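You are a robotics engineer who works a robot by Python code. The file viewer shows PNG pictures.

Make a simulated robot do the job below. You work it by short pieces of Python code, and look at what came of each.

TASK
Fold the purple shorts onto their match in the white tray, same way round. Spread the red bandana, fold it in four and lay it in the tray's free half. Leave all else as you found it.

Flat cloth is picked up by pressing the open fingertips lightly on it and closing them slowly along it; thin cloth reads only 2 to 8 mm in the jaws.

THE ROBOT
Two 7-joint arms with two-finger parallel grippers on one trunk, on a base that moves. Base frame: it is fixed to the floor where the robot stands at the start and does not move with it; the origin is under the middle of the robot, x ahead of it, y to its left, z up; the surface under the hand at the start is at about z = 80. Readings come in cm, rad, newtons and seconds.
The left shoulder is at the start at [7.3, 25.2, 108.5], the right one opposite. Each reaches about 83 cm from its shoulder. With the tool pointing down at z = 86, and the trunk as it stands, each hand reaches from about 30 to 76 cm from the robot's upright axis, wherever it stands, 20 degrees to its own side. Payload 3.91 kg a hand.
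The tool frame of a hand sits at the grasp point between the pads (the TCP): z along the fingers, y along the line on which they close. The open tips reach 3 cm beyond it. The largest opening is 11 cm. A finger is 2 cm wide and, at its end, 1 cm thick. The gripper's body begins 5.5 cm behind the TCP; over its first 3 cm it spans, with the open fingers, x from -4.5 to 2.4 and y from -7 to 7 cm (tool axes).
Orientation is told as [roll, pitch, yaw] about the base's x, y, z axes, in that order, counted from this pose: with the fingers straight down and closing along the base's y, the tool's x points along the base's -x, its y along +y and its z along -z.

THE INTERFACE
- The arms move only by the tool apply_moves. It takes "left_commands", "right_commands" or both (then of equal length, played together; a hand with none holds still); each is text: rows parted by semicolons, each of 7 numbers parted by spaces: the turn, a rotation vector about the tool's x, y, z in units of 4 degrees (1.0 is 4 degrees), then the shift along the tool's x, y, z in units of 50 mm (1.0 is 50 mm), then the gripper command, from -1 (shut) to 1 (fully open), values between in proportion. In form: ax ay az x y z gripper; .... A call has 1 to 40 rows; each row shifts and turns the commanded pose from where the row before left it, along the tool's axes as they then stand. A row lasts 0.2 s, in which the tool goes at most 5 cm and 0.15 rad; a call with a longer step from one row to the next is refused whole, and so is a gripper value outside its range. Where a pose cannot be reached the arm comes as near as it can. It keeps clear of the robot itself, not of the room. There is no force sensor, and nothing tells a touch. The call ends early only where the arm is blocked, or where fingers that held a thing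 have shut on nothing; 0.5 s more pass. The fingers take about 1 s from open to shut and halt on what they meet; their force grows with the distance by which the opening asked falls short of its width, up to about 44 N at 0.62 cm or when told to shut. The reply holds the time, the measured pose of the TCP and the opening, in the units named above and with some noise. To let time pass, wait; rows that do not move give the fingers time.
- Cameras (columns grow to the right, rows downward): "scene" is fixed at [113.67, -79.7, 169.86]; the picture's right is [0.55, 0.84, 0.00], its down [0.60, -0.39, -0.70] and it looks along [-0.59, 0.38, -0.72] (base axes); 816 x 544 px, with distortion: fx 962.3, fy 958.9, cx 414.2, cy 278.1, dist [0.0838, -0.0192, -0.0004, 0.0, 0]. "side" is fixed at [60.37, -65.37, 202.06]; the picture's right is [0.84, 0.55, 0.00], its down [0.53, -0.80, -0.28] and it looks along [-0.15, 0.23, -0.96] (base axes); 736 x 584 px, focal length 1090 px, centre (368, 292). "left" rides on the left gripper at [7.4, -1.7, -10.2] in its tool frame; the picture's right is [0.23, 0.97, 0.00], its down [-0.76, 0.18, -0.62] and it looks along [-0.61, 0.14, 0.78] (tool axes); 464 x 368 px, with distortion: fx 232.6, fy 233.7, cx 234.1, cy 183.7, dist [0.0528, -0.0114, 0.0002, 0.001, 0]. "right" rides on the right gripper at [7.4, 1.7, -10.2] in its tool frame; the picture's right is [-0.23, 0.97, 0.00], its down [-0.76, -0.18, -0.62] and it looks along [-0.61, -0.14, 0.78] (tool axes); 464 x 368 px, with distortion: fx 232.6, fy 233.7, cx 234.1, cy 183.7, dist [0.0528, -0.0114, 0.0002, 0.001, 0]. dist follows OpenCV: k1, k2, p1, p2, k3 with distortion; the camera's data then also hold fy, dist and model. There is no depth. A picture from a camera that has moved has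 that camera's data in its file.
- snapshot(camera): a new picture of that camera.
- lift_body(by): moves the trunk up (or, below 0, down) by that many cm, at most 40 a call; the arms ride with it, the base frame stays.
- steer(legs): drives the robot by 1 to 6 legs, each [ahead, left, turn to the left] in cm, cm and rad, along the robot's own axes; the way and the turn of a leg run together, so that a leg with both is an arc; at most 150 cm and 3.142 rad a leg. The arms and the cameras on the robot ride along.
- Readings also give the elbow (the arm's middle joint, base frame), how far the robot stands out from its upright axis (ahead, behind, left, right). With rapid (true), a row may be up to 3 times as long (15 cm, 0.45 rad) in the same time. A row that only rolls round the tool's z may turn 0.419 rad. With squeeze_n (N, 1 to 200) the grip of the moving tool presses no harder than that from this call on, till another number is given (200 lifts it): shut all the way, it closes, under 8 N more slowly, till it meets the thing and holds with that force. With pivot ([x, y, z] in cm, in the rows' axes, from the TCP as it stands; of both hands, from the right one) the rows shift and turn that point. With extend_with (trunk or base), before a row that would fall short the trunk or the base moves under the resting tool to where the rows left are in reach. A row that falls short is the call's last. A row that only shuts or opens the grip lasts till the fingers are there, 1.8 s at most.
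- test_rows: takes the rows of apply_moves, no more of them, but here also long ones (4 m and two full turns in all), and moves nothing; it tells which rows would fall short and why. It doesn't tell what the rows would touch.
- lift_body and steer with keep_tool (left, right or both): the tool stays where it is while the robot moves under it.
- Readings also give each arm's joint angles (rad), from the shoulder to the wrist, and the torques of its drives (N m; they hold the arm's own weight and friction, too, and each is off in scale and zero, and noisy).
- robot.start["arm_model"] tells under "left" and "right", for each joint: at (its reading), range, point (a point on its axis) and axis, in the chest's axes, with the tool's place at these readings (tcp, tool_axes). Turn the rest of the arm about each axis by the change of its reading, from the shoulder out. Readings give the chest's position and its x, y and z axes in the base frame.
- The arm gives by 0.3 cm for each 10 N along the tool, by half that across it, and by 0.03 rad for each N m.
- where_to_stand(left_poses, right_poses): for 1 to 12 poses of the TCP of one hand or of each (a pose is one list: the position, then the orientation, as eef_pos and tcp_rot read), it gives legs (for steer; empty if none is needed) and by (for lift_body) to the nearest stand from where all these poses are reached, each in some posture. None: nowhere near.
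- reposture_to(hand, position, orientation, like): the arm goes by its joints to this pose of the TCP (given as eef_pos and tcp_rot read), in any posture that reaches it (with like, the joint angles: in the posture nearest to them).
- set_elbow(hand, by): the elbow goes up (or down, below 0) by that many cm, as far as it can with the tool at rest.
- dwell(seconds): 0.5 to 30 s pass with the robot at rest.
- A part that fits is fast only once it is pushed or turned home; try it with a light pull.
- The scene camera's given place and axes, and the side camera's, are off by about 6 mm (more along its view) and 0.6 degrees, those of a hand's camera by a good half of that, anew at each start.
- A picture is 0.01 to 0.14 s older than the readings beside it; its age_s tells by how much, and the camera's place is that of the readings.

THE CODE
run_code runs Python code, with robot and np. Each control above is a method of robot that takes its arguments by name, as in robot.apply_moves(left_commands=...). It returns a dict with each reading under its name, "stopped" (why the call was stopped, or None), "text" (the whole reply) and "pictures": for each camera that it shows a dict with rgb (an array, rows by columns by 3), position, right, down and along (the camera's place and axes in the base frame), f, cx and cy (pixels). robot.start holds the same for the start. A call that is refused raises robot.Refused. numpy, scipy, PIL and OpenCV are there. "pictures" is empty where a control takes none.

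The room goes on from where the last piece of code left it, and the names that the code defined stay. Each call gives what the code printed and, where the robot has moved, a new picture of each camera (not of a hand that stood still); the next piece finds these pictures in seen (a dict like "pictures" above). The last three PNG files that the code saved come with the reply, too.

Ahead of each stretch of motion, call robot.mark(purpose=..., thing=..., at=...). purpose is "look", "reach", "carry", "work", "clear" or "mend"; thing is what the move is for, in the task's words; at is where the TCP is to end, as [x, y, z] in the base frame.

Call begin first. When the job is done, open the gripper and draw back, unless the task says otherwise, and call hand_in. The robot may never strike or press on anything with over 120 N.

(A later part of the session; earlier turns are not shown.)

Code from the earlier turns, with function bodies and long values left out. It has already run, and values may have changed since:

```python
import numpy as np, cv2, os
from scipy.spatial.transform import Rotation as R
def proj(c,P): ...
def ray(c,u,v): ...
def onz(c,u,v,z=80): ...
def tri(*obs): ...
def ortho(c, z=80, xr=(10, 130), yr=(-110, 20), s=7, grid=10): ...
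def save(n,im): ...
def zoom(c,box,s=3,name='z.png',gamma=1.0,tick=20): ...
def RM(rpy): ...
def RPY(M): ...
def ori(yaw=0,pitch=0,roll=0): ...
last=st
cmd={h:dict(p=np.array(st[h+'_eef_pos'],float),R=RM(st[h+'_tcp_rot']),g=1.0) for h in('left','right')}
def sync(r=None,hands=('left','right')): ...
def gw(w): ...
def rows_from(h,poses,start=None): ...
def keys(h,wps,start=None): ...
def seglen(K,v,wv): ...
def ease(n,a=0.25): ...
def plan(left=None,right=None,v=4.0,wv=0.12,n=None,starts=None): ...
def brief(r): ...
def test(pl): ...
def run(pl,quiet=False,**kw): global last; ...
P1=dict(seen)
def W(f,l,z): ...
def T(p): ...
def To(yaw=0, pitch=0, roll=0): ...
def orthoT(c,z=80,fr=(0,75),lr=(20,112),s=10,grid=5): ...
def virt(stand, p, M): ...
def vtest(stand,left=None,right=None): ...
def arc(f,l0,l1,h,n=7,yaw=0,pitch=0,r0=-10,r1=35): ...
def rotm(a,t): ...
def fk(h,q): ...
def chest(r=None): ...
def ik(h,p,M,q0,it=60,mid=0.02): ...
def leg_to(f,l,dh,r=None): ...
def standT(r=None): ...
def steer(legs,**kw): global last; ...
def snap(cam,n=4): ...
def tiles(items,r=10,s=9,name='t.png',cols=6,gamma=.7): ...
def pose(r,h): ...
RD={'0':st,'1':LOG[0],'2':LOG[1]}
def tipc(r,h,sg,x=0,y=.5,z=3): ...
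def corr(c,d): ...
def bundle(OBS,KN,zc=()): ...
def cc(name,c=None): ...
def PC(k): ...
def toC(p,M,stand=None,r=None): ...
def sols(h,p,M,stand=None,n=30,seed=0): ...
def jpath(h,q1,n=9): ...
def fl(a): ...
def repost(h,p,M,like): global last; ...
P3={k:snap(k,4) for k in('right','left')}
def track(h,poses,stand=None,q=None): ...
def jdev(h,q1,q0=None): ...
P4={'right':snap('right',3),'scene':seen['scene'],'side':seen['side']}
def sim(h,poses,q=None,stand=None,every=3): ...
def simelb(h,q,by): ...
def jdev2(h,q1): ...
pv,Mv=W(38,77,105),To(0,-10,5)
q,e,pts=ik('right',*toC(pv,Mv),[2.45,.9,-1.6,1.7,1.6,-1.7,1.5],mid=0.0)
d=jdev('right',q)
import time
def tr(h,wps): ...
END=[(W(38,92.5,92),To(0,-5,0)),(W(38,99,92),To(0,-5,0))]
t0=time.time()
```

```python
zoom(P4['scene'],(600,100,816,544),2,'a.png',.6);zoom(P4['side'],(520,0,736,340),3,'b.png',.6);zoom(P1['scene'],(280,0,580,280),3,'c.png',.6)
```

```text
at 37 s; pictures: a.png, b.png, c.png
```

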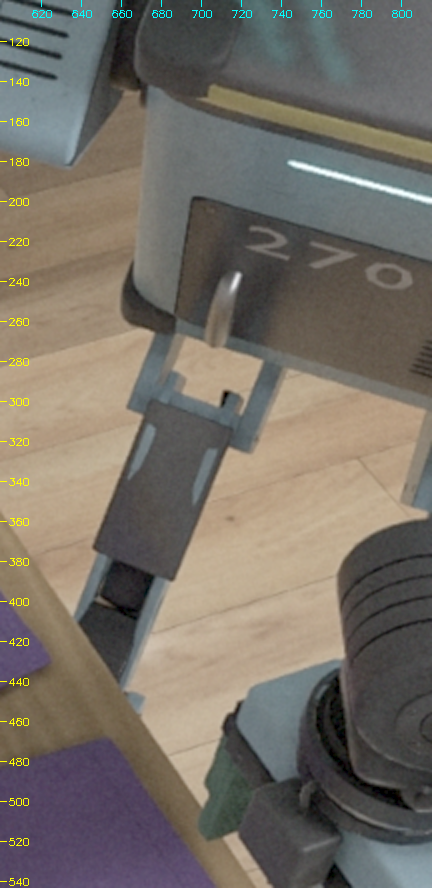

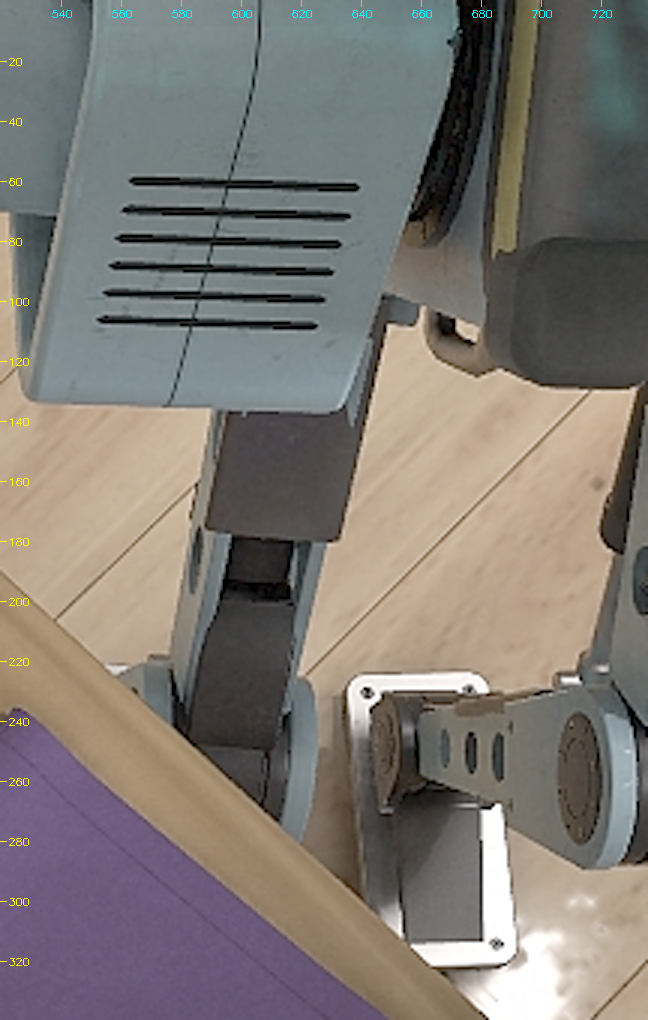

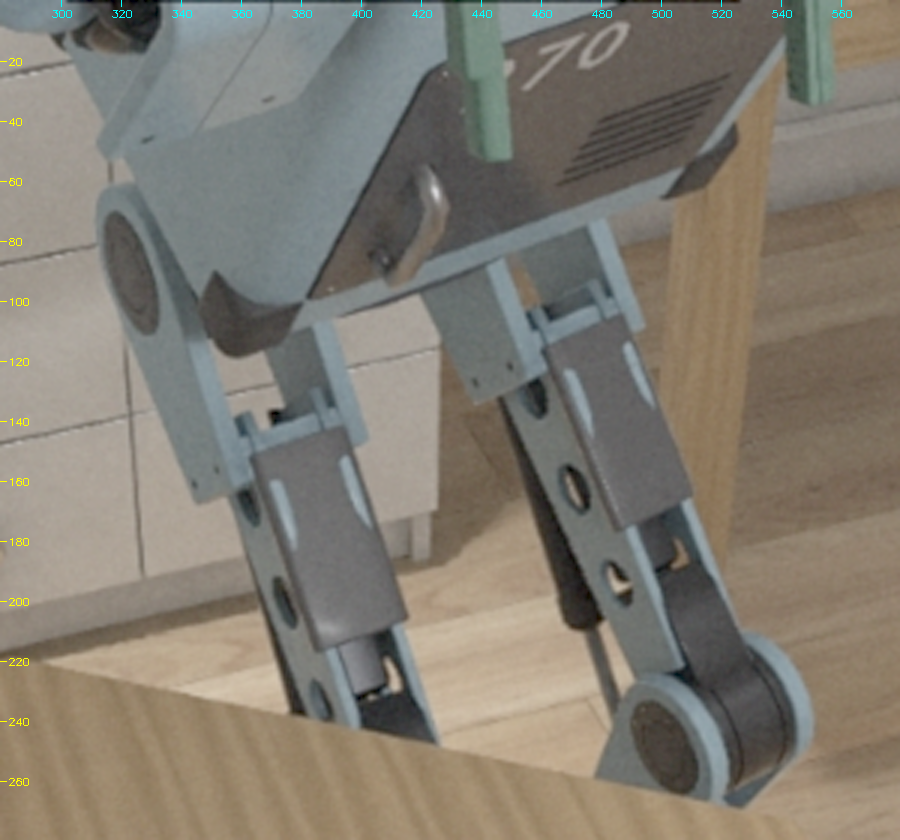

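```python
def inrobot(c,r):
    b=r['robot x, y, heading'];A=R.from_euler('z',-b[2]).as_matrix();c=dict(c)
    c['position']=A@(c['position']-np.array([b[0],b[1],0]))
    for k in('right','down','along'):c[k]=A@c[k]
    return c
s1=inrobot(cc('scene',P1['scene']),RD['1']);s4=inrobot(cc('scene',P4['scene']),RD['4']);d4=inrobot(cc('side',P4['side']),RD['4'])
print('panel bl',tri((s1,381.5,99),(s4,687,260)));print('panel tl',tri((s1,422,24),(s4,695,198)));print('bumper',tri((s1,356,116),(s4,668,262)))
print('stripe',tri((s4,703,145),(d4,688,84)));print('handle',tri((s1,414,91),(s4,707,270),(d4,665,115)));print('thigh',tri((s1,384,216),(s4,646,373),(d4,588,176)))
for sb in[(-24,71,43.4),(-23,70,43.4),(-23,68,48),(-22,66,50)]:
    print(sb);track('right',[(W(38,92.5,82.3),To(0,0,0))],sb);print(vtest(sb,right=[(W(38,92.5,92),To()),(W(38,92.5,82.3),To()),(W(38,89,89),To(0,0,5)),(W(38,83,92),To(0,0,10))],left=[(W(11.5,99.6,93),To()),(W(11.5,99.6,82.3),To()),(W(11.5,96,92),To(0,0,0)),(W(11.5,91,97),To(0,0,0))]))
```

```text
panel bl (array([  1.57321377, -13.30488029,  79.67609016]), [0.3944034211738604, 0.3944034211738628])
panel tl (array([ 13.41356966, -13.43726596,  99.54492459]), [0.13548315022088883, 0.135483150220891])
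bumper (array([ -2.28091334, -16.03154949,  74.89374228]), [0.5134176414059171, 0.5134176414059153])
stripe (array([ 13.513156  , -14.50597413, 106.39859616]), [0.4665142180926925, 0.46651421809268917])
handle (array([  6.1714724 , -10.3138597 ,  82.93011459]), [0.24947021176777182, 0.22099386030258203, 0.2934457468314163])
thigh (array([  3.32391404, -14.4587352 ,  56.24580709]), [0.2756975307448505, 0.17284335947665944, 0.10875188509337357])
(-24, 71, 43.4)
   [38.  92.5 82.3] [-0.85  2.52  1.04  1.39  1.81 -1.19  1.43] err 0.00
every row is in reach
(-23, 70, 43.4)
   [38.  92.5 82.3] [-0.87  2.53  1.08  1.39  1.79 -1.2   1.47] err 0.71
every row is in reach
(-23, 68, 48)
   [38.  92.5 82.3] [-0.82  2.47  1.    1.42  1.82 -1.17  1.49] err 0.00
every row is in reach
(-22, 66, 50)
   [38.  92.5 82.3] [-0.82  2.47  0.99  1.43  1.82 -1.16  1.53] err 0.00
every row is in reach
at 37 s; pictures: scene, side
```

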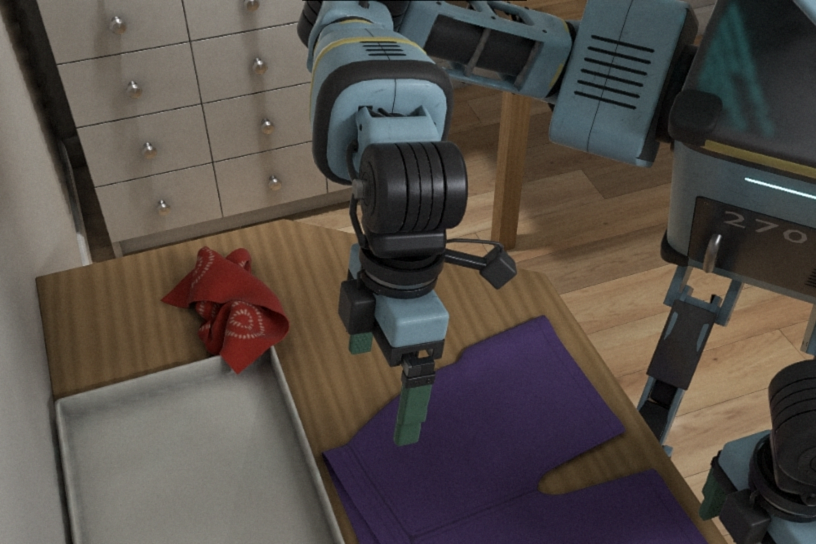

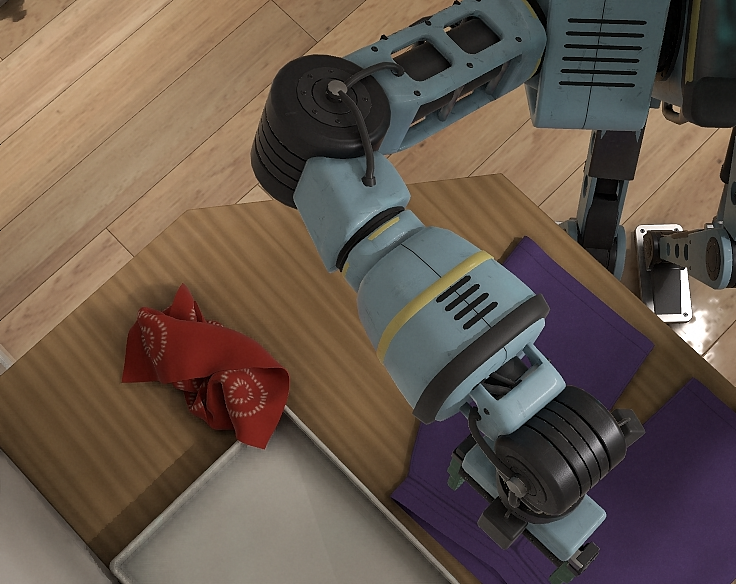

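```python
Rp1=[(W(38,92.5,92),To()),(W(38,92.5,82.3),To()),(W(38,89.5,89),To(0,0,5)),(W(38,84,91.5),To(0,0,12)),(W(38,78.5,91),To(0,0,20))]
Lp1=[(W(11.5,99.6,93),To()),(W(11.5,99.6,82.3),To()),(W(12,97,91.5),To(0,0,0)),(W(12.8,92,97),To(0,0,0)),(W(13.5,86,99.5),To(0,0,0))]
Rp3=[(W(38,78.5,91),To(0,0,20)),(W(38.3,77,89.5),To(0,0,22)),(W(38.6,75.5,87),To(0,0,25)),(W(39,74.5,83),To(0,0,28))]
Lp3=[(W(13.5,86,99.5),To(0,0,0)),(W(13,75,98.5),To(0,0,5)),(W(13,67,91),To(0,0,12)),(W(13,64.4,83),To(0,0,20))]
for sb in[(-23,68,48),(-22,66,50),(-24,70,45),(-21,67,47),(-24,67,51)]:
    print(sb,vtest(sb,right=Rp1,left=Lp1)[:330]);track('right',Rp1[1:2],sb)
for sb in[(-22,46,48),(-22,44,48),(-20,44,50),(-23,46,45),(-22,48,45)]:
    print(sb,vtest(sb,right=Rp3,left=Lp3)[:330]);track('right',Rp3[:1],sb)
```

```text
(-23, 68, 48) every row is in reach
   [38.  92.5 82.3] [-0.82  2.47  1.    1.42  1.82 -1.17  1.49] err 0.00
(-22, 66, 50) every row is in reach
   [38.  92.5 82.3] [-0.82  2.47  0.99  1.43  1.82 -1.16  1.53] err 0.00
(-24, 70, 45) every row is in reach
   [38.  92.5 82.3] [-0.84  2.5   1.02  1.39  1.82 -1.18  1.44] err 0.00
(-21, 67, 47) every row is in reach
   [38.  92.5 82.3] [-0.84  2.52  1.04  1.44  1.8  -1.18  1.55] err 0.00
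(-24, 67, 51) left hand would fall short: row 5 (row 5: the arm would meet the robot's body; short by 2.9 cm and 0.0 rad; the last pose is in reach with the trunk moved by 5.0 cm; with extend_with the robot looks for a place from which the rows are in reach)
   [38.  92.5 82.3] [-0.8   2.42  0.95  1.42  1.84 -1.15  1.48] err 0.00
(-22, 46, 48) left hand would fall short: row 4 (row 4: the arm would meet the robot's body; short by 2.0 cm and 0.035 rad; another posture of the arm reaches the last pose; with extend_with the robot looks for a place from which the rows are in reach)
   [38.  78.5 91. ] [-0.75  2.47  1.13  1.43  1.85 -1.    1.51] err 0.00
(-22, 44, 48) every row is in reach
   [38.  78.5 91. ] [-0.79  2.53  1.17  1.35  1.85 -1.02  1.5 ] err 0.01
(-20, 44, 50) every row is in reach
   [38.  78.5 91. ] [-0.74  2.47  1.12  1.47  1.82 -0.99  1.59] err 0.00
(-23, 46, 45) every row is in reach
   [38.  78.5 91. ] [-0.83  2.53  1.23  1.32  1.84 -1.05  1.45] err 2.09
(-22, 48, 45) left hand would fall short: row 4 (row 4: the arm would meet the robot's body; short by 0.9 cm and 0.017 rad; another posture of the arm reaches the last pose; with extend_with the robot looks for a place from which the rows are in reach)
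   [38.  78.5 91. ] [-0.76  2.5   1.15  1.44  1.85 -1.    1.5 ] err 0.00
at 37 s; pictures: scene, side
```

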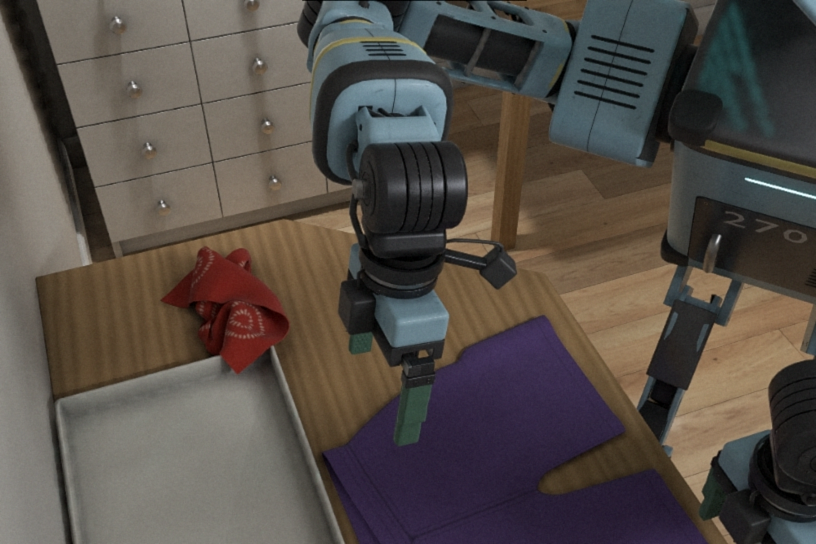

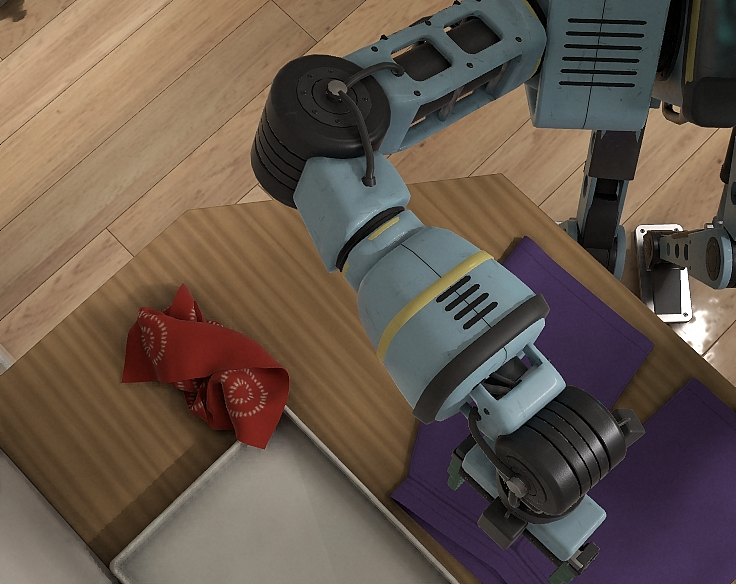

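```python
robot.mark(purpose='reach',thing='purple shorts, outer seam of the far leg',at=fl(W(38,92.3,85)))
r=steer([leg_to(-21.5,66.5,50)],keep_tool='left')
g0=gw(4.6)
pl=plan(left=[(W(11.3,99.3,85.0),To(),g0)],right=[(W(38,91.3,93),To(),g0),(W(38.2,92.2,85.0),To(),g0)],v=3.5)
t=test(pl)
if 'every row' in t['text']: r=run(pl)
```

```text
t 38.9 stopped: None base [69.61, 7.25, -0.907] chest [72.76, 2.83, 109.48]
  left [95.03, -31.93, 93.99] [-2.00e-01  1.00e-01 -1.02e+02] w 11.0 err [0. 0. 0.] q [2.239, 0.126, -1.588, 1.587, 1.703, -1.567, 0.59] elb [114.91, -8.4, 112.72]
  right [78.31, -55.74, 104.99] [  5.1 -10.1 -95.4] w 11.0 err [0. 0. 0.] q [-0.387, 2.271, 1.127, 1.684, 1.808, -1.494, 1.48] elb [47.2, -44.01, 121.59]
(array([-21.56,  66.58]), np.float64(50.03)) [array([11.47, 99.59, 93.99]), array([ 38.24,  88.19, 104.99])]
every row is in reach
t 41.2 stopped: None base [69.57, 7.27, -0.909] chest [72.67, 2.86, 109.39]
  left [94.67, -31.71, 85.01] [ 1.00e-01  1.00e-01 -1.02e+02] w 4.62 err [-0.11 -0.01  0.01] q [2.11, 0.119, -1.7, 1.6, 1.566, -1.445, 0.611] elb [114.89, -8.78, 108.02]
  right [82.17, -56.52, 84.99] [-1.000e-01  0.000e+00 -1.021e+02] w 4.6 err [-0.07  0.01 -0.01] q [-0.771, 2.433, 1.023, 1.482, 1.815, -1.223, 1.548] elb [54.5, -46.92, 113.81]
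at 41 s; pictures: scene, right, left, side
```

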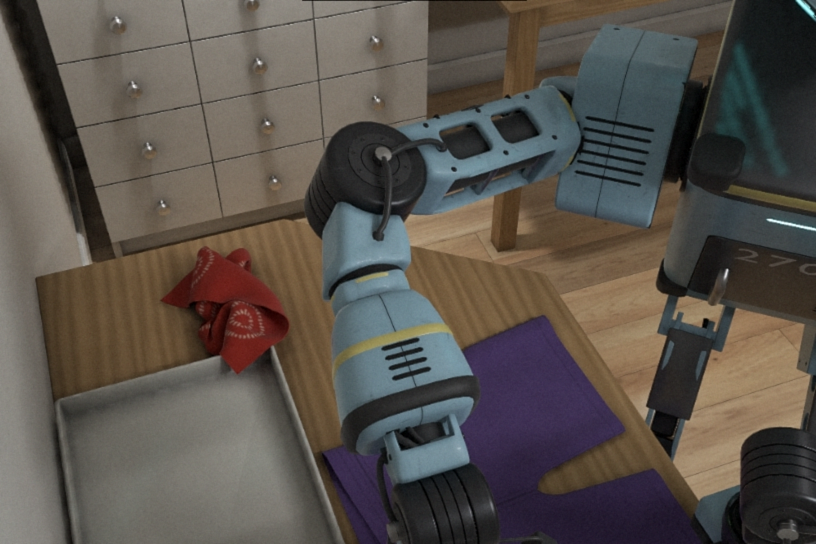

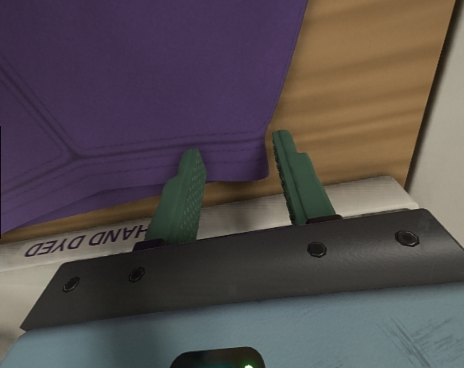

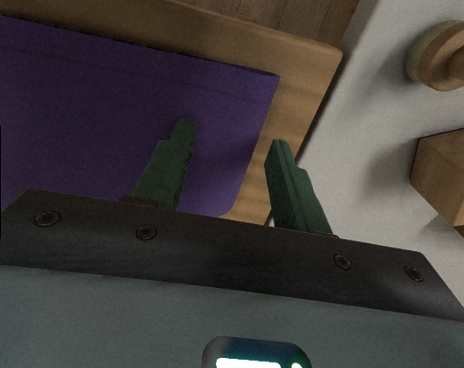

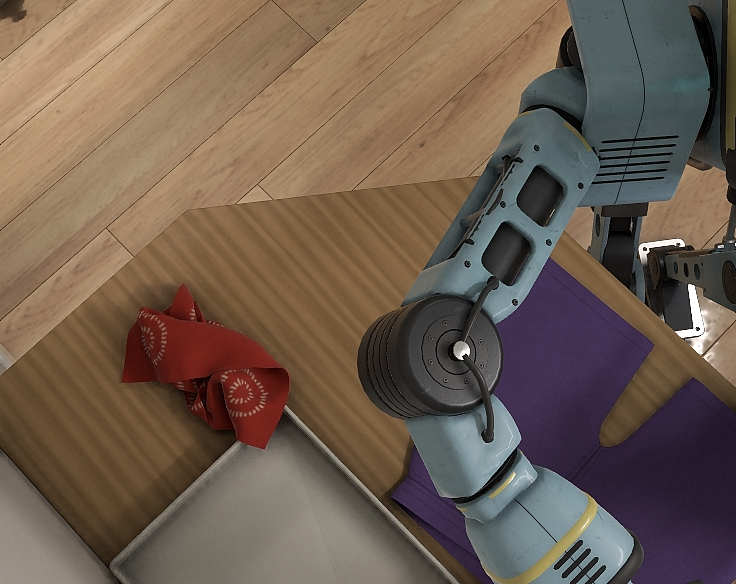

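```python
P6={k:snap(k,4) for k in('right','left')};RD['6']=last
l3,l6,r3,r6=cc('left',P3['left']),cc('left',P6['left']),cc('right',P3['right']),cc('right',P6['right'])
tiles([('tc',P3['left'],303,30),('tc',P6['left'],343,51),('h',P3['left'],260,44),('h',P6['left'],280,75),('w',P3['right'],250,131),('w',P6['right'],268,178),('j',P3['right'],111,121),('j',P6['right'],73,156)],cols=4,r=12,s=10,gamma=.5)
def foot(im,h,fr,lr,s,r=None):
    r=r or last
    for sg in(-1,1):
        pts=[T(tipc(r,h,sg,x,y)) for x,y in((1,0),(1,1),(-1,1),(-1,0))]
        cv2.polylines(im,[np.array([[(lr[1]-p[1])*s,(fr[1]-p[0])*s] for p in pts]).round().astype(np.int32)],True,(255,255,0),1)
    return im
a=foot(orthoT(r6,80.3,(30,46),(84,102),30,2),'right',(30,46),(84,102),30);b=foot(orthoT(l6,80.2,(3,19),(90,108),30,2),'left',(3,19),(90,108),30);save('o1.png',np.hstack([a,b]))
```

```text
at 41 s; pictures: t.png, o1.png
```

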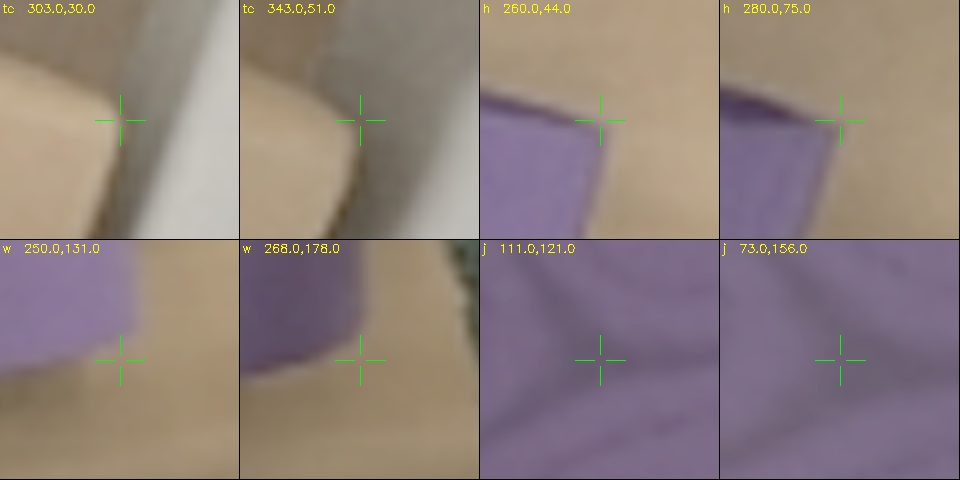

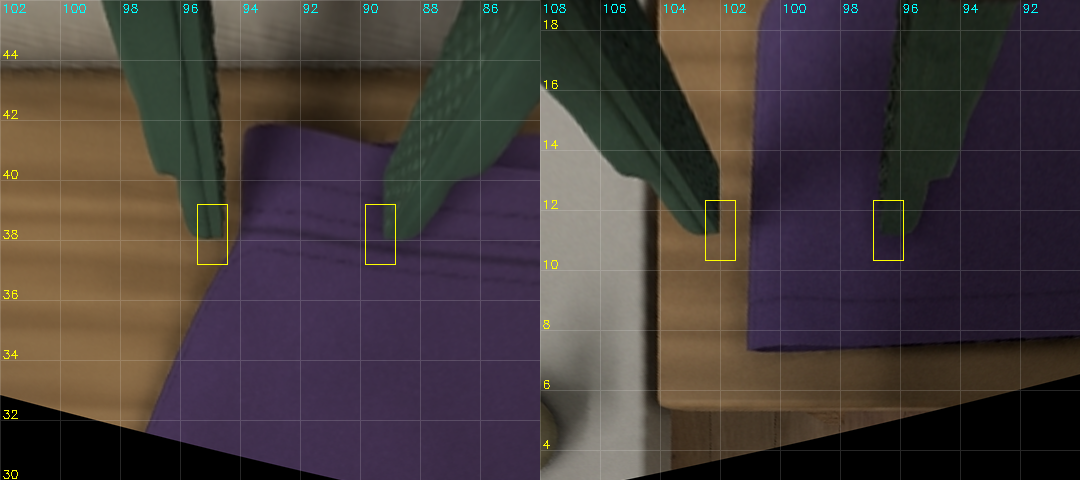

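```python
for n,o in[('tc',((l3,303.3,28.8),(l6,343.5,50.5))),('hem',((l3,260.6,44.5),(l6,279.7,75.6))),('waist',((r3,251.7,128.7),(r6,268.3,175.7))),('j',((r3,108.5,121),(r6,74,156.3)))]:
    p,e=tri(*o);print(n,T(p).round(2),np.round(e,2))
robot.mark(purpose='reach',thing='purple shorts, outer seam of the far leg',at=fl(W(38.5,92.5,82.4)))
r=run(plan(left=[(W(11.3,99.6,82.45),To())],right=[(W(38.5,92.5,82.45),To())],v=0.9))
print(r['left_joint torques'],r['right_joint torques'],RD['6']['left_joint torques'],RD['6']['right_joint torques'])
```

```text
tc [  5.53 104.5   79.07] [0.04 0.04]
hem [  7.34 101.07  80.24] [0.02 0.02]
waist [40.95 93.78 81.27] [0.05 0.05]
j [36.7  80.24 80.23] [0.04 0.04]
t 42.2 stopped: None base [69.57, 7.27, -0.909] chest [72.59, 3.03, 109.43]
  left [94.91, -31.76, 82.96] [ 0.000e+00 -1.000e-01 -1.021e+02] w 4.6 err [-0.16  0.    0.51] q [2.072, 0.119, -1.719, 1.581, 1.531, -1.419, 0.597] elb [114.78, -8.79, 106.71]
  right [82.42, -56.78, 83.23] [-2.000e-01 -1.000e-01 -1.022e+02] w 4.64 err [-0.05  0.11  0.78] q [-0.81, 2.457, 1.012, 1.442, 1.81, -1.194, 1.538] elb [55.43, -46.99, 112.9]
[12.29, 1.47, 4.34, -0.79, -0.28, -0.1, 0.03] [10.83, 2.51, 4.54, -3.41, -0.43, 0.66, -0.08] [15.89, 1.7, 7.56, -0.52, -0.07, -0.1, 0.05] [16.4, 1.55, 8.45, -3.15, 0.08, 0.02, 0.0]
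at 42 s; pictures: scene, right, left, side
```

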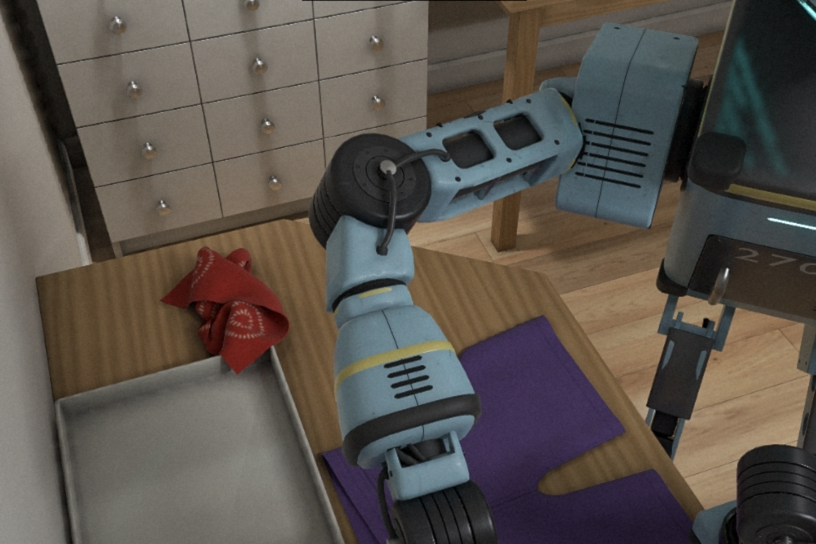

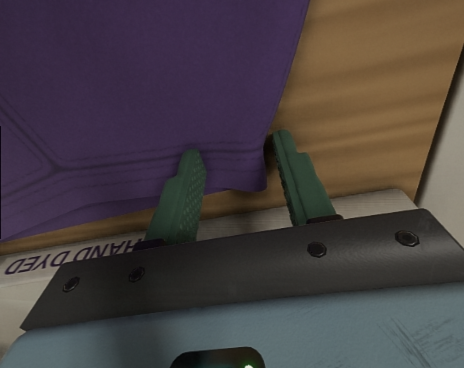

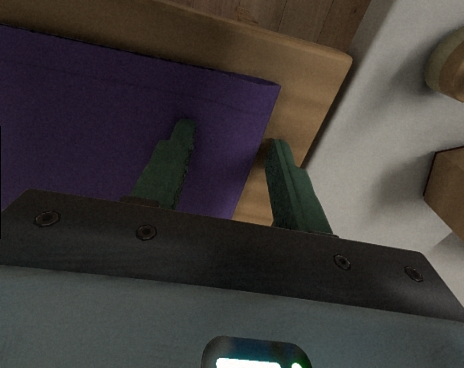

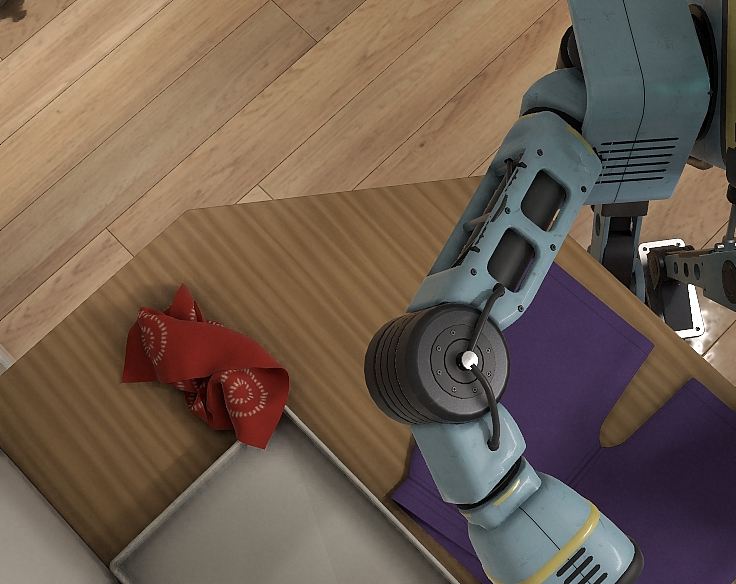

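```python
def closing(spec,w0,step=0.4,wend=1.4):
    # spec: hand -> total world shift during the closing, first-row shift
    ws=list(np.arange(w0-step,wend-1e-6,-step));n=len(ws);pl={}
    for h,(d0,d) in spec.items():
        p=cmd[h]['p']+np.array(d0,float);M=cmd[h]['R']
        pl[h]=[(p+np.array(d)*(w0-w)/w0,M,gw(w)) for w in ws]+[(p+np.array(d),M,-1.0)]*3
    return pl
robot.mark(purpose='work',thing='purple shorts, pinch the outer seam',at=fl(cmd['right']['p']))
r=run(closing({'left':((0,0,.15),(0,0,0)),'right':((0,0,.35),(0,0,0))},4.6))
print(r['left_joint torques'],r['right_joint torques'])
```

```text
t 54.7 stopped: None base [69.57, 7.27, -0.909] chest [72.59, 2.94, 109.41]
  left [94.9, -31.76, 82.97] [-1.000e-01 -1.000e-01 -1.018e+02] w 0.32 err [-0.17  0.    0.37] q [2.07, 0.12, -1.716, 1.587, 1.529, -1.421, 0.604] elb [114.9, -8.71, 106.6]
  right [82.47, -56.84, 83.29] [ 1.000e-01  0.000e+00 -1.021e+02] w 0.78 err [-0.    0.05  0.49] q [-0.805, 2.454, 1.012, 1.447, 1.812, -1.189, 1.536] elb [55.29, -47.02, 113.01]
[14.12, 2.12, 4.85, -0.76, -0.22, -0.41, 0.07] [13.26, 1.51, 5.96, -3.55, -0.42, 0.22, -0.01]
at 55 s; pictures: scene, right, left, side
```

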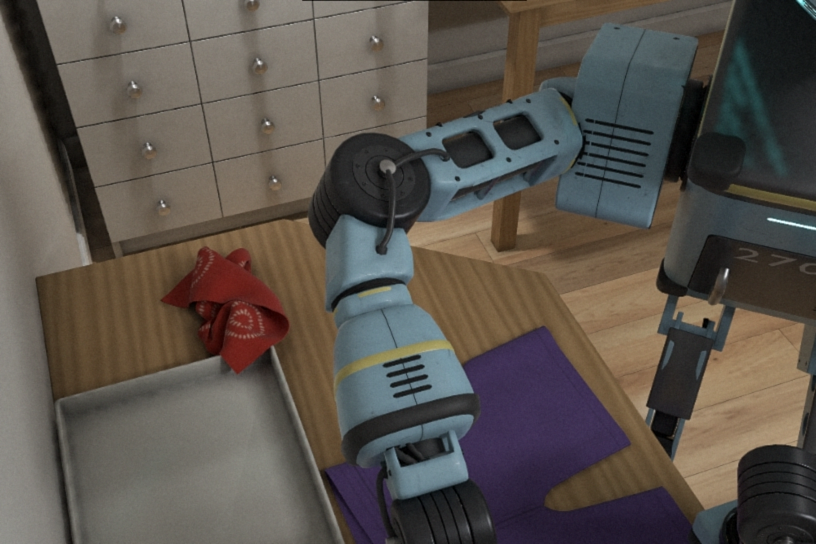

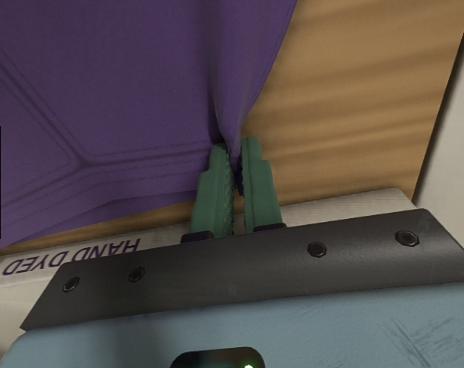

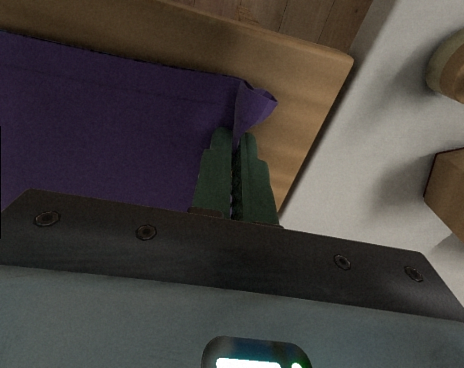

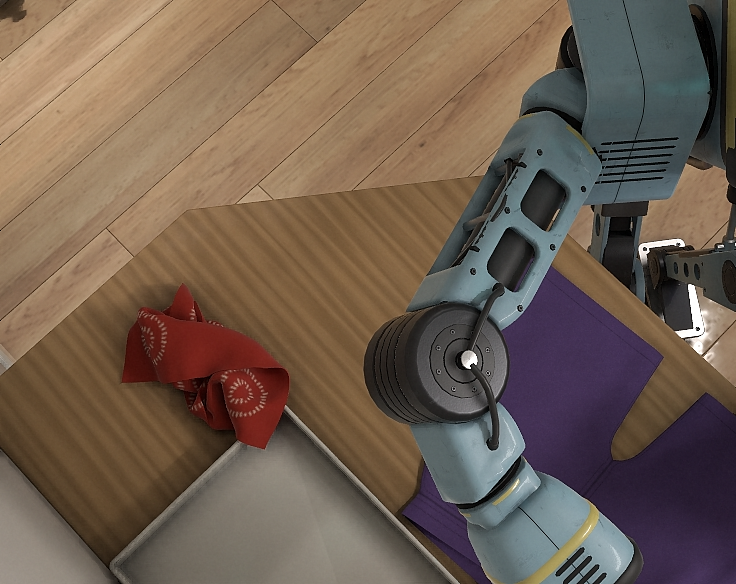

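```python
P7={k:snap(k,4) for k in('right','left')};P7['side']=seen['side'];P7['scene']=seen['scene'];RD['7']=last
save('a.png',np.hstack([zoom(P7['right'],(170,80,310,220),4,None,.6),zoom(P7['left'],(170,50,310,190),4,None,.5)]))
d=cc('side');s=cc('scene')
for n,c,u,v,z in[('crotch',d,619,460,80.1),('iR',d,663,357,80.2),('iL',d,705,392,80.2),('wR',d,400,513,80.5),('wR',s,325,469,80.5),('hR',s,544,326,80.5),('j',cc('right',P7['right']),83,165,80.2)]:
    print(n,T(onz(c,u,v,z)).round(2))
```

```text
crotch [21.48 82.28 80.1 ]
iR [ 9.2  78.04 80.2 ]
iL [ 8.89 84.05 80.2 ]
wR [42.87 69.17 80.5 ]
wR [42.64 69.4  80.5 ]
hR [10.55 58.87 80.5 ]
j [36.95 82.32 80.2 ]
at 55 s; pictures: a.png
```

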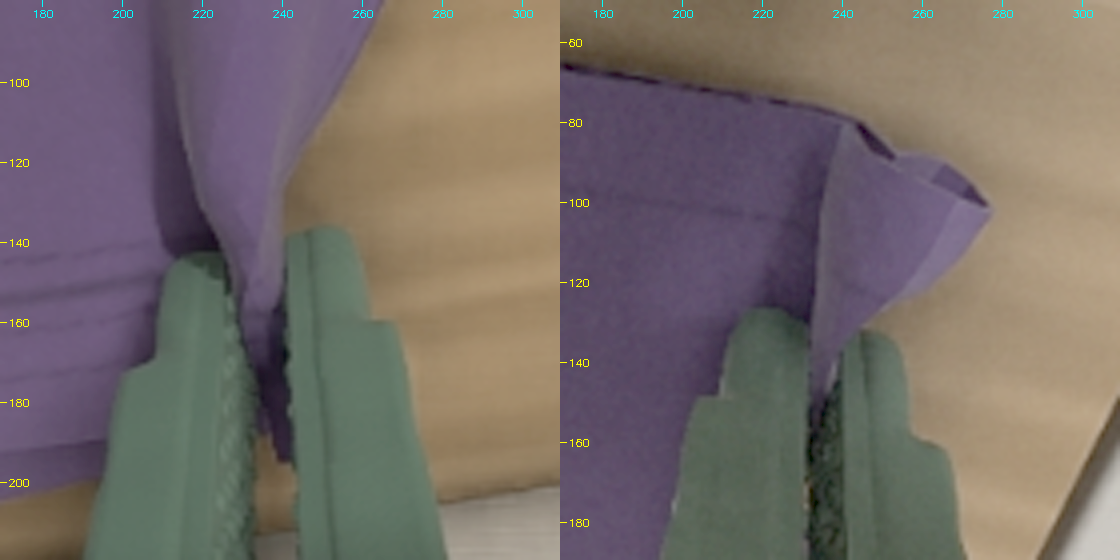

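```python
def tip(f,l,z,M,g=None): return (W(f,l,z)-3*M[:,2],M,g)
Rw=[tip(38.5,91.6,83.2,To(0,0,2)),tip(38.4,89.4,86.2,To(0,0,6)),tip(38.3,84,89.2,To(0,0,14)),tip(38.2,78.3,88.3,To(0,0,22))]
Lw=[tip(11.6,98.8,83.6,To()),tip(12,97,88,To()),tip(12.7,92.3,93.7,To()),tip(13.3,86,96.8,To())]
pl=plan(left=Lw,right=Rw,v=2.2);t=test(pl)
robot.mark(purpose='work',thing='purple shorts, fold leg onto leg',at=fl(Lw[-1][0]))
if 'every row' in t['text']: r=run(pl)
```

```text
every row is in reach
t 58.0 stopped: None base [69.57, 7.27, -0.909] chest [72.69, 2.86, 109.47]
  left [81.3, -30.89, 99.87] [ 1.000e-01  1.000e-01 -1.017e+02] w 0.32 err [-0.06 -0.    0.07] q [2.349, -0.166, -1.482, 1.52, 1.805, -1.634, 0.836] elb [106.18, -12.91, 116.4]
  right [67.53, -53.42, 91.16] [ 2.20e+01  1.00e-01 -1.02e+02] w 0.78 err [-0.02 -0.01  0.08] q [-0.527, 1.709, 1.033, 2.044, 1.662, -1.127, 1.449] elb [32.41, -39.49, 110.6]
at 58 s; pictures: scene, right, left, side
```

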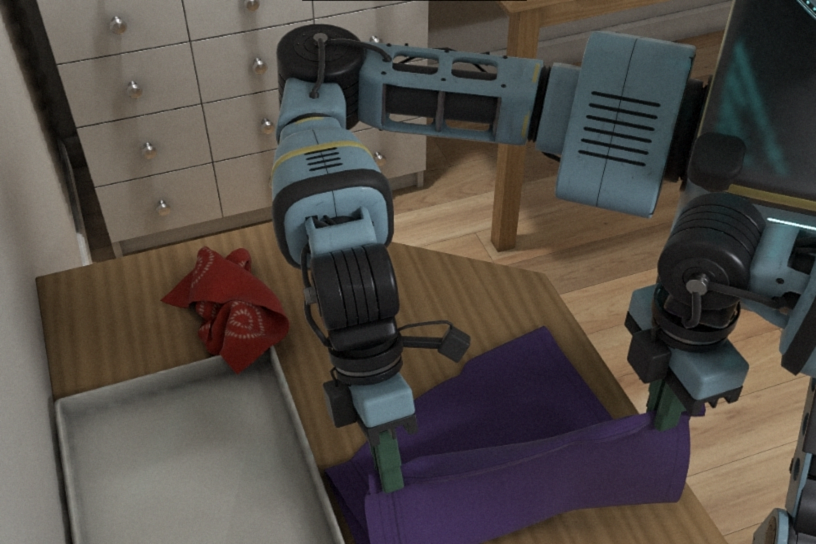

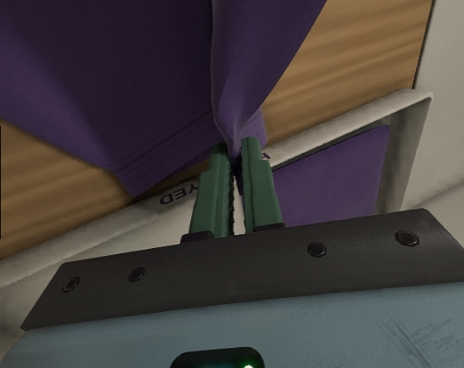

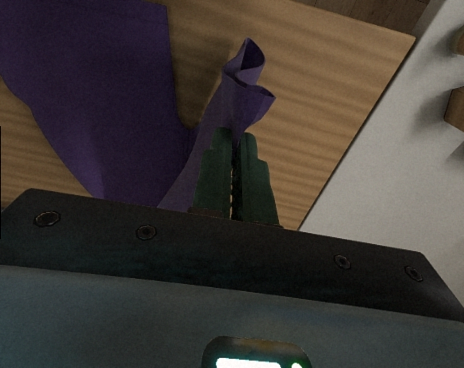

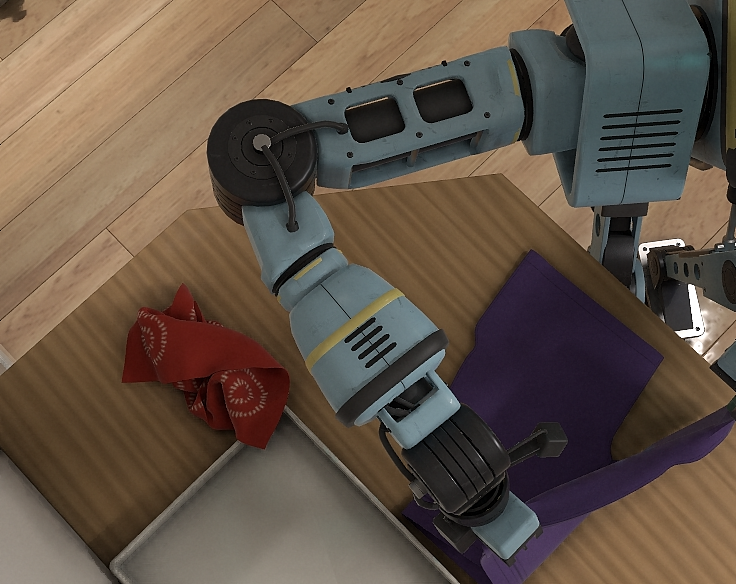

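```python
Rw=[tip(38.6,76.3,86.7,To(0,0,25)),tip(38.9,74.4,84.5,To(0,0,28)),tip(39.2,73.2,82.0,To(0,0,30))]
Lw=[tip(13.3,76,96.6,To(0,0,6)),tip(13.1,67.7,91,To(0,0,14)),tip(12.7,63.9,82.2,To(0,0,22))]
sb=(-21.5,43,50)
tx=vtest(sb,right=[(cmd['right']['p'],cmd['right']['R'])]+[w[:2] for w in Rw],left=[(cmd['left']['p'],cmd['left']['R'])]+[w[:2] for w in Lw]);print(tx)
track('right',[(cmd['right']['p'],cmd['right']['R'])],sb)
if 'every row' in tx:
    robot.mark(purpose='work',thing='purple shorts, fold leg onto leg',at=fl(Lw[-1][0]))
    r=steer([leg_to(*sb)],keep_tool='both')
    if not r['stopped']:
        pl=plan(left=Lw,right=Rw,v=2.2);t=test(pl)
        if 'every row' in t['text']: r=run(pl)
    else: print(r['text'])
```

```text
left hand would fall short: row 4 (row 4: the arm would meet the robot's body; short by 2.3 cm and 0.035 rad; the last pose is in reach with the trunk moved by 5.0 cm; with extend_with the robot looks for a place from which the rows are in reach)
   [38.2 77.2 91.1] [-0.74  2.45  1.11  1.44  1.85 -0.96  1.53] err 0.00
at 59 s; pictures: scene, side
```

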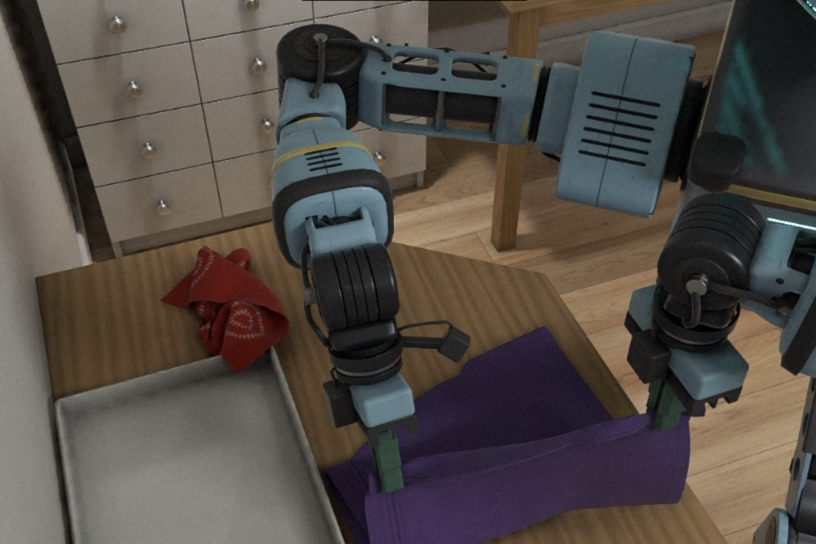

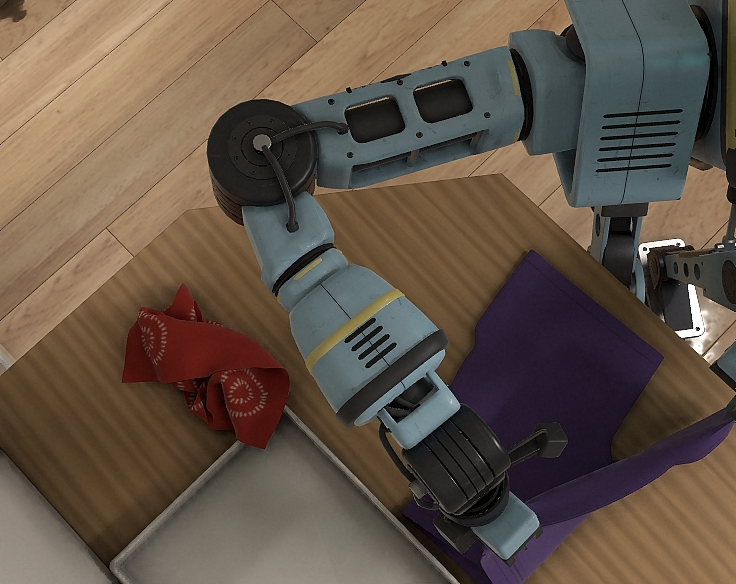

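```python
Lw=[tip(13.3,76,96.6,To(0,0,5)),tip(13.1,67.7,91,To(0,0,10)),tip(12.7,63.9,82.2,To(0,0,15))]
sb=(-21,42,49)
ext=[tip(12.7,61.5,83,To(0,0,15))[:2]];extr=[tip(39.2,71,83,To(0,0,30))[:2]]
tx=vtest(sb,right=[(cmd['right']['p'],cmd['right']['R'])]+[w[:2] for w in Rw]+extr,left=[(cmd['left']['p'],cmd['left']['R'])]+[w[:2] for w in Lw]+ext);print(tx)
track('right',[(cmd['right']['p'],cmd['right']['R'])],sb)
if 'every row' in tx:
    robot.mark(purpose='work',thing='purple shorts, fold leg onto leg',at=fl(Lw[-1][0]))
    r=steer([leg_to(*sb)],keep_tool='both')
    if not r['stopped']:
        pl=plan(left=Lw,right=Rw,v=2.2);t=test(pl)
        if 'every row' in t['text']: r=run(pl)
    else: print(r['text'])
```

```text
every row is in reach
   [38.2 77.2 91.1] [-0.77  2.5   1.15  1.4   1.84 -0.97  1.53] err 0.00
t 65.0 stopped: stopped in leg 1: the robot was blocked (the scanner: something stands in the base's way); the commanded pose is now the measured one base [57.84, 8.94, -0.918] chest [60.97, 4.64, 109.42]
  left [81.3, -31.22, 99.81] [ 1.000e-01  1.000e-01 -1.021e+02] w 0.32 err [0. 0. 0.] q [2.318, 0.061, -1.508, 1.499, 1.773, -1.663, 0.588] elb [101.1, -7.87, 115.51]
  right [67.55, -53.78, 91.14] [ 2.200e+01  1.000e-01 -1.018e+02] w 0.78 err [0. 0. 0.] q [-0.646, 2.107, 1.075, 1.808, 1.726, -0.99, 1.571] elb [31.6, -43.3, 114.31]
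(array([-20.77,  54.72]), np.float64(49.4)) [array([13.63, 86.01, 99.81]), array([38.56, 77.26, 91.14])]
time_s: 65.0
left_eef_pos: [81.3, -31.22, 99.81]
left_tcp_rot: [0.002, 0.002, -1.782]
left_grip_width: 0.32
left_joint angles: [2.318, 0.061, -1.508, 1.499, 1.773, -1.663, 0.588]
left_joint torques: [16.01, 2.96, 7.37, -1.92, -0.05, -0.13, 0.07]
left_elbow: [101.1, -7.87, 115.51]
right_eef_pos: [67.55, -53.78, 91.14]
right_tcp_rot: [0.384, 0.002, -1.777]
right_grip_width: 0.78
right_joint angles: [-0.646, 2.107, 1.075, 1.808, 1.726, -0.99, 1.571]
right_joint torques: [12.79, 5.04, 9.31, -2.94, -0.07, 0.28, 0.01]
right_elbow: [31.6, -43.3, 114.31]
trunk travel left (down, up): [-34.8, 16.6]
robot x, y, heading: [57.84, 8.94, -0.918]
stands out: [60.0, 31.0, 32.0, 60.0]
chest position: [60.97, 4.64, 109.42]
chest axes: [[0.5229, -0.6805, -0.5132], [0.7929, 0.6093, 0.0], [0.3127, -0.407, 0.8583]]
stopped in leg 1: the robot was blocked (the scanner: something stands in the base's way); the commanded pose is now the measured one
at 65 s; pictures: scene, right, left, side
```

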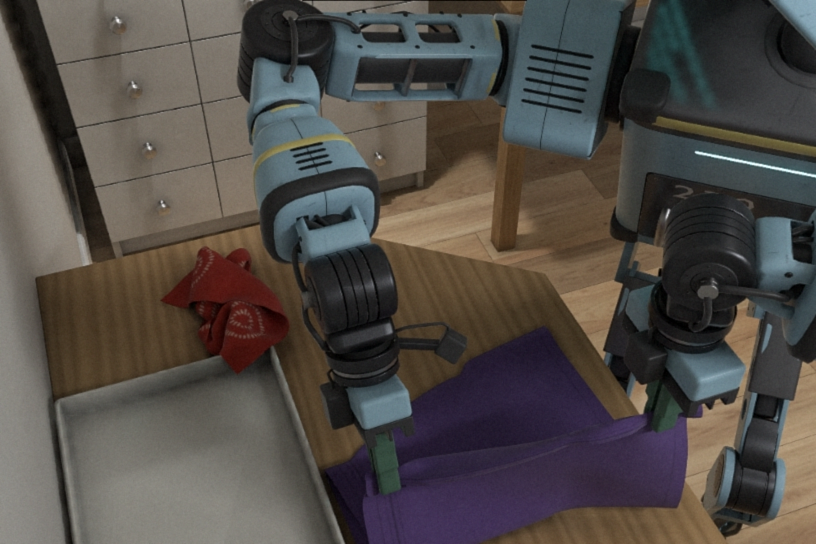

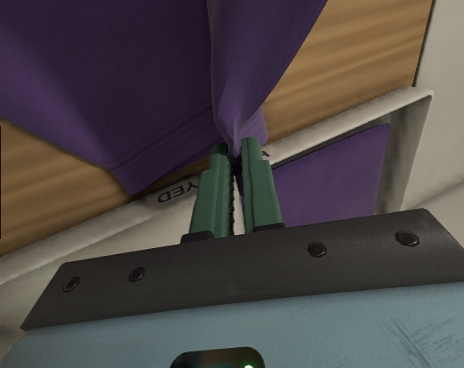

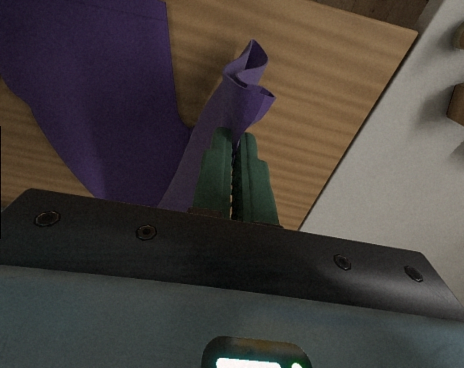

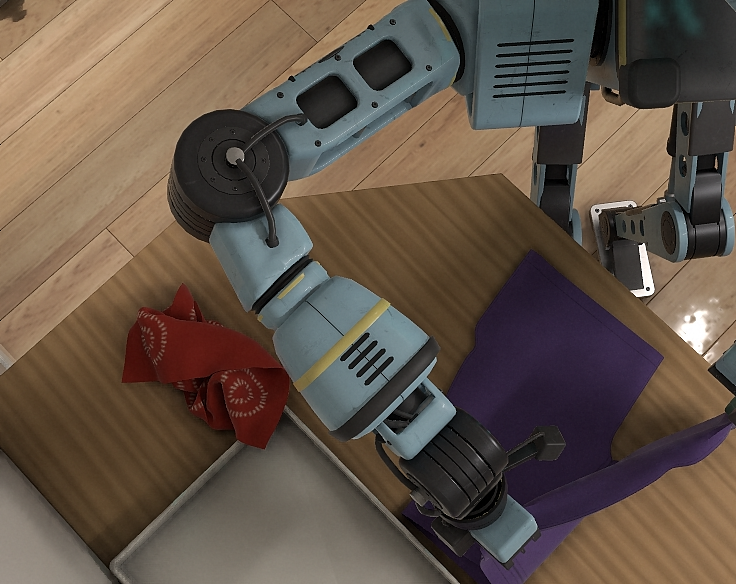

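```python
s=robot.snapshot(camera='scene');print(s['text'][:300]);print(standT(),[T(cmd[h]['p']).round(2) for h in cmd],[cmd[h]['g'] for h in cmd])
Rm=[tip(38.8,76.0,86.3,To(0,0,28))];Lm=[tip(13.6,77.5,96.6,To(0,0,3))]
print('here',test(plan(left=Lm,right=Rm,v=2.2))['text'][:0])
Rw=[tip(39.0,74.4,84.5,To(0,0,29)),tip(39.2,73.2,82.0,To(0,0,30))]
Lw=[tip(13.2,67.7,91,To(0,0,8)),tip(12.8,63.9,82.2,To(0,0,14))]
ext=[tip(12.8,61.5,83,To(0,0,14))[:2]];extr=[tip(39.2,71,83,To(0,0,30))[:2]]
for sb in[(-24.5,42,47),(-24.5,43,46),(-25,41,47),(-24,44,44)]:
    print(sb,vtest(sb,right=[w[:2] for w in Rm+Rw]+extr,left=[w[:2] for w in Lm+Lw]+ext)[:260]);track('right',[Rm[0][:2]],sb)
```

```text
taken
(array([-20.77,  54.72]), np.float64(49.4)) [array([13.63, 86.01, 99.81]), array([38.56, 77.26, 91.14])] [-1.0, -1.0]
every row is in reach
here 
(-24.5, 42, 47) every row is in reach
   [38.8 74.6 88.9] [-0.81  2.45  1.11  1.35  1.92 -0.82  1.36] err 0.00
(-24.5, 43, 46) every row is in reach
   [38.8 74.6 88.9] [-0.81  2.45  1.11  1.37  1.92 -0.82  1.36] err 0.00
(-25, 41, 47) every row is in reach
   [38.8 74.6 88.9] [-0.83  2.48  1.14  1.29  1.93 -0.84  1.34] err 0.00
(-24, 44, 44) every row is in reach
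   [38.8 74.6 88.9] [-0.82  2.48  1.13  1.38  1.9  -0.83  1.36] err 0.00
at 65 s; pictures: scene, side
```

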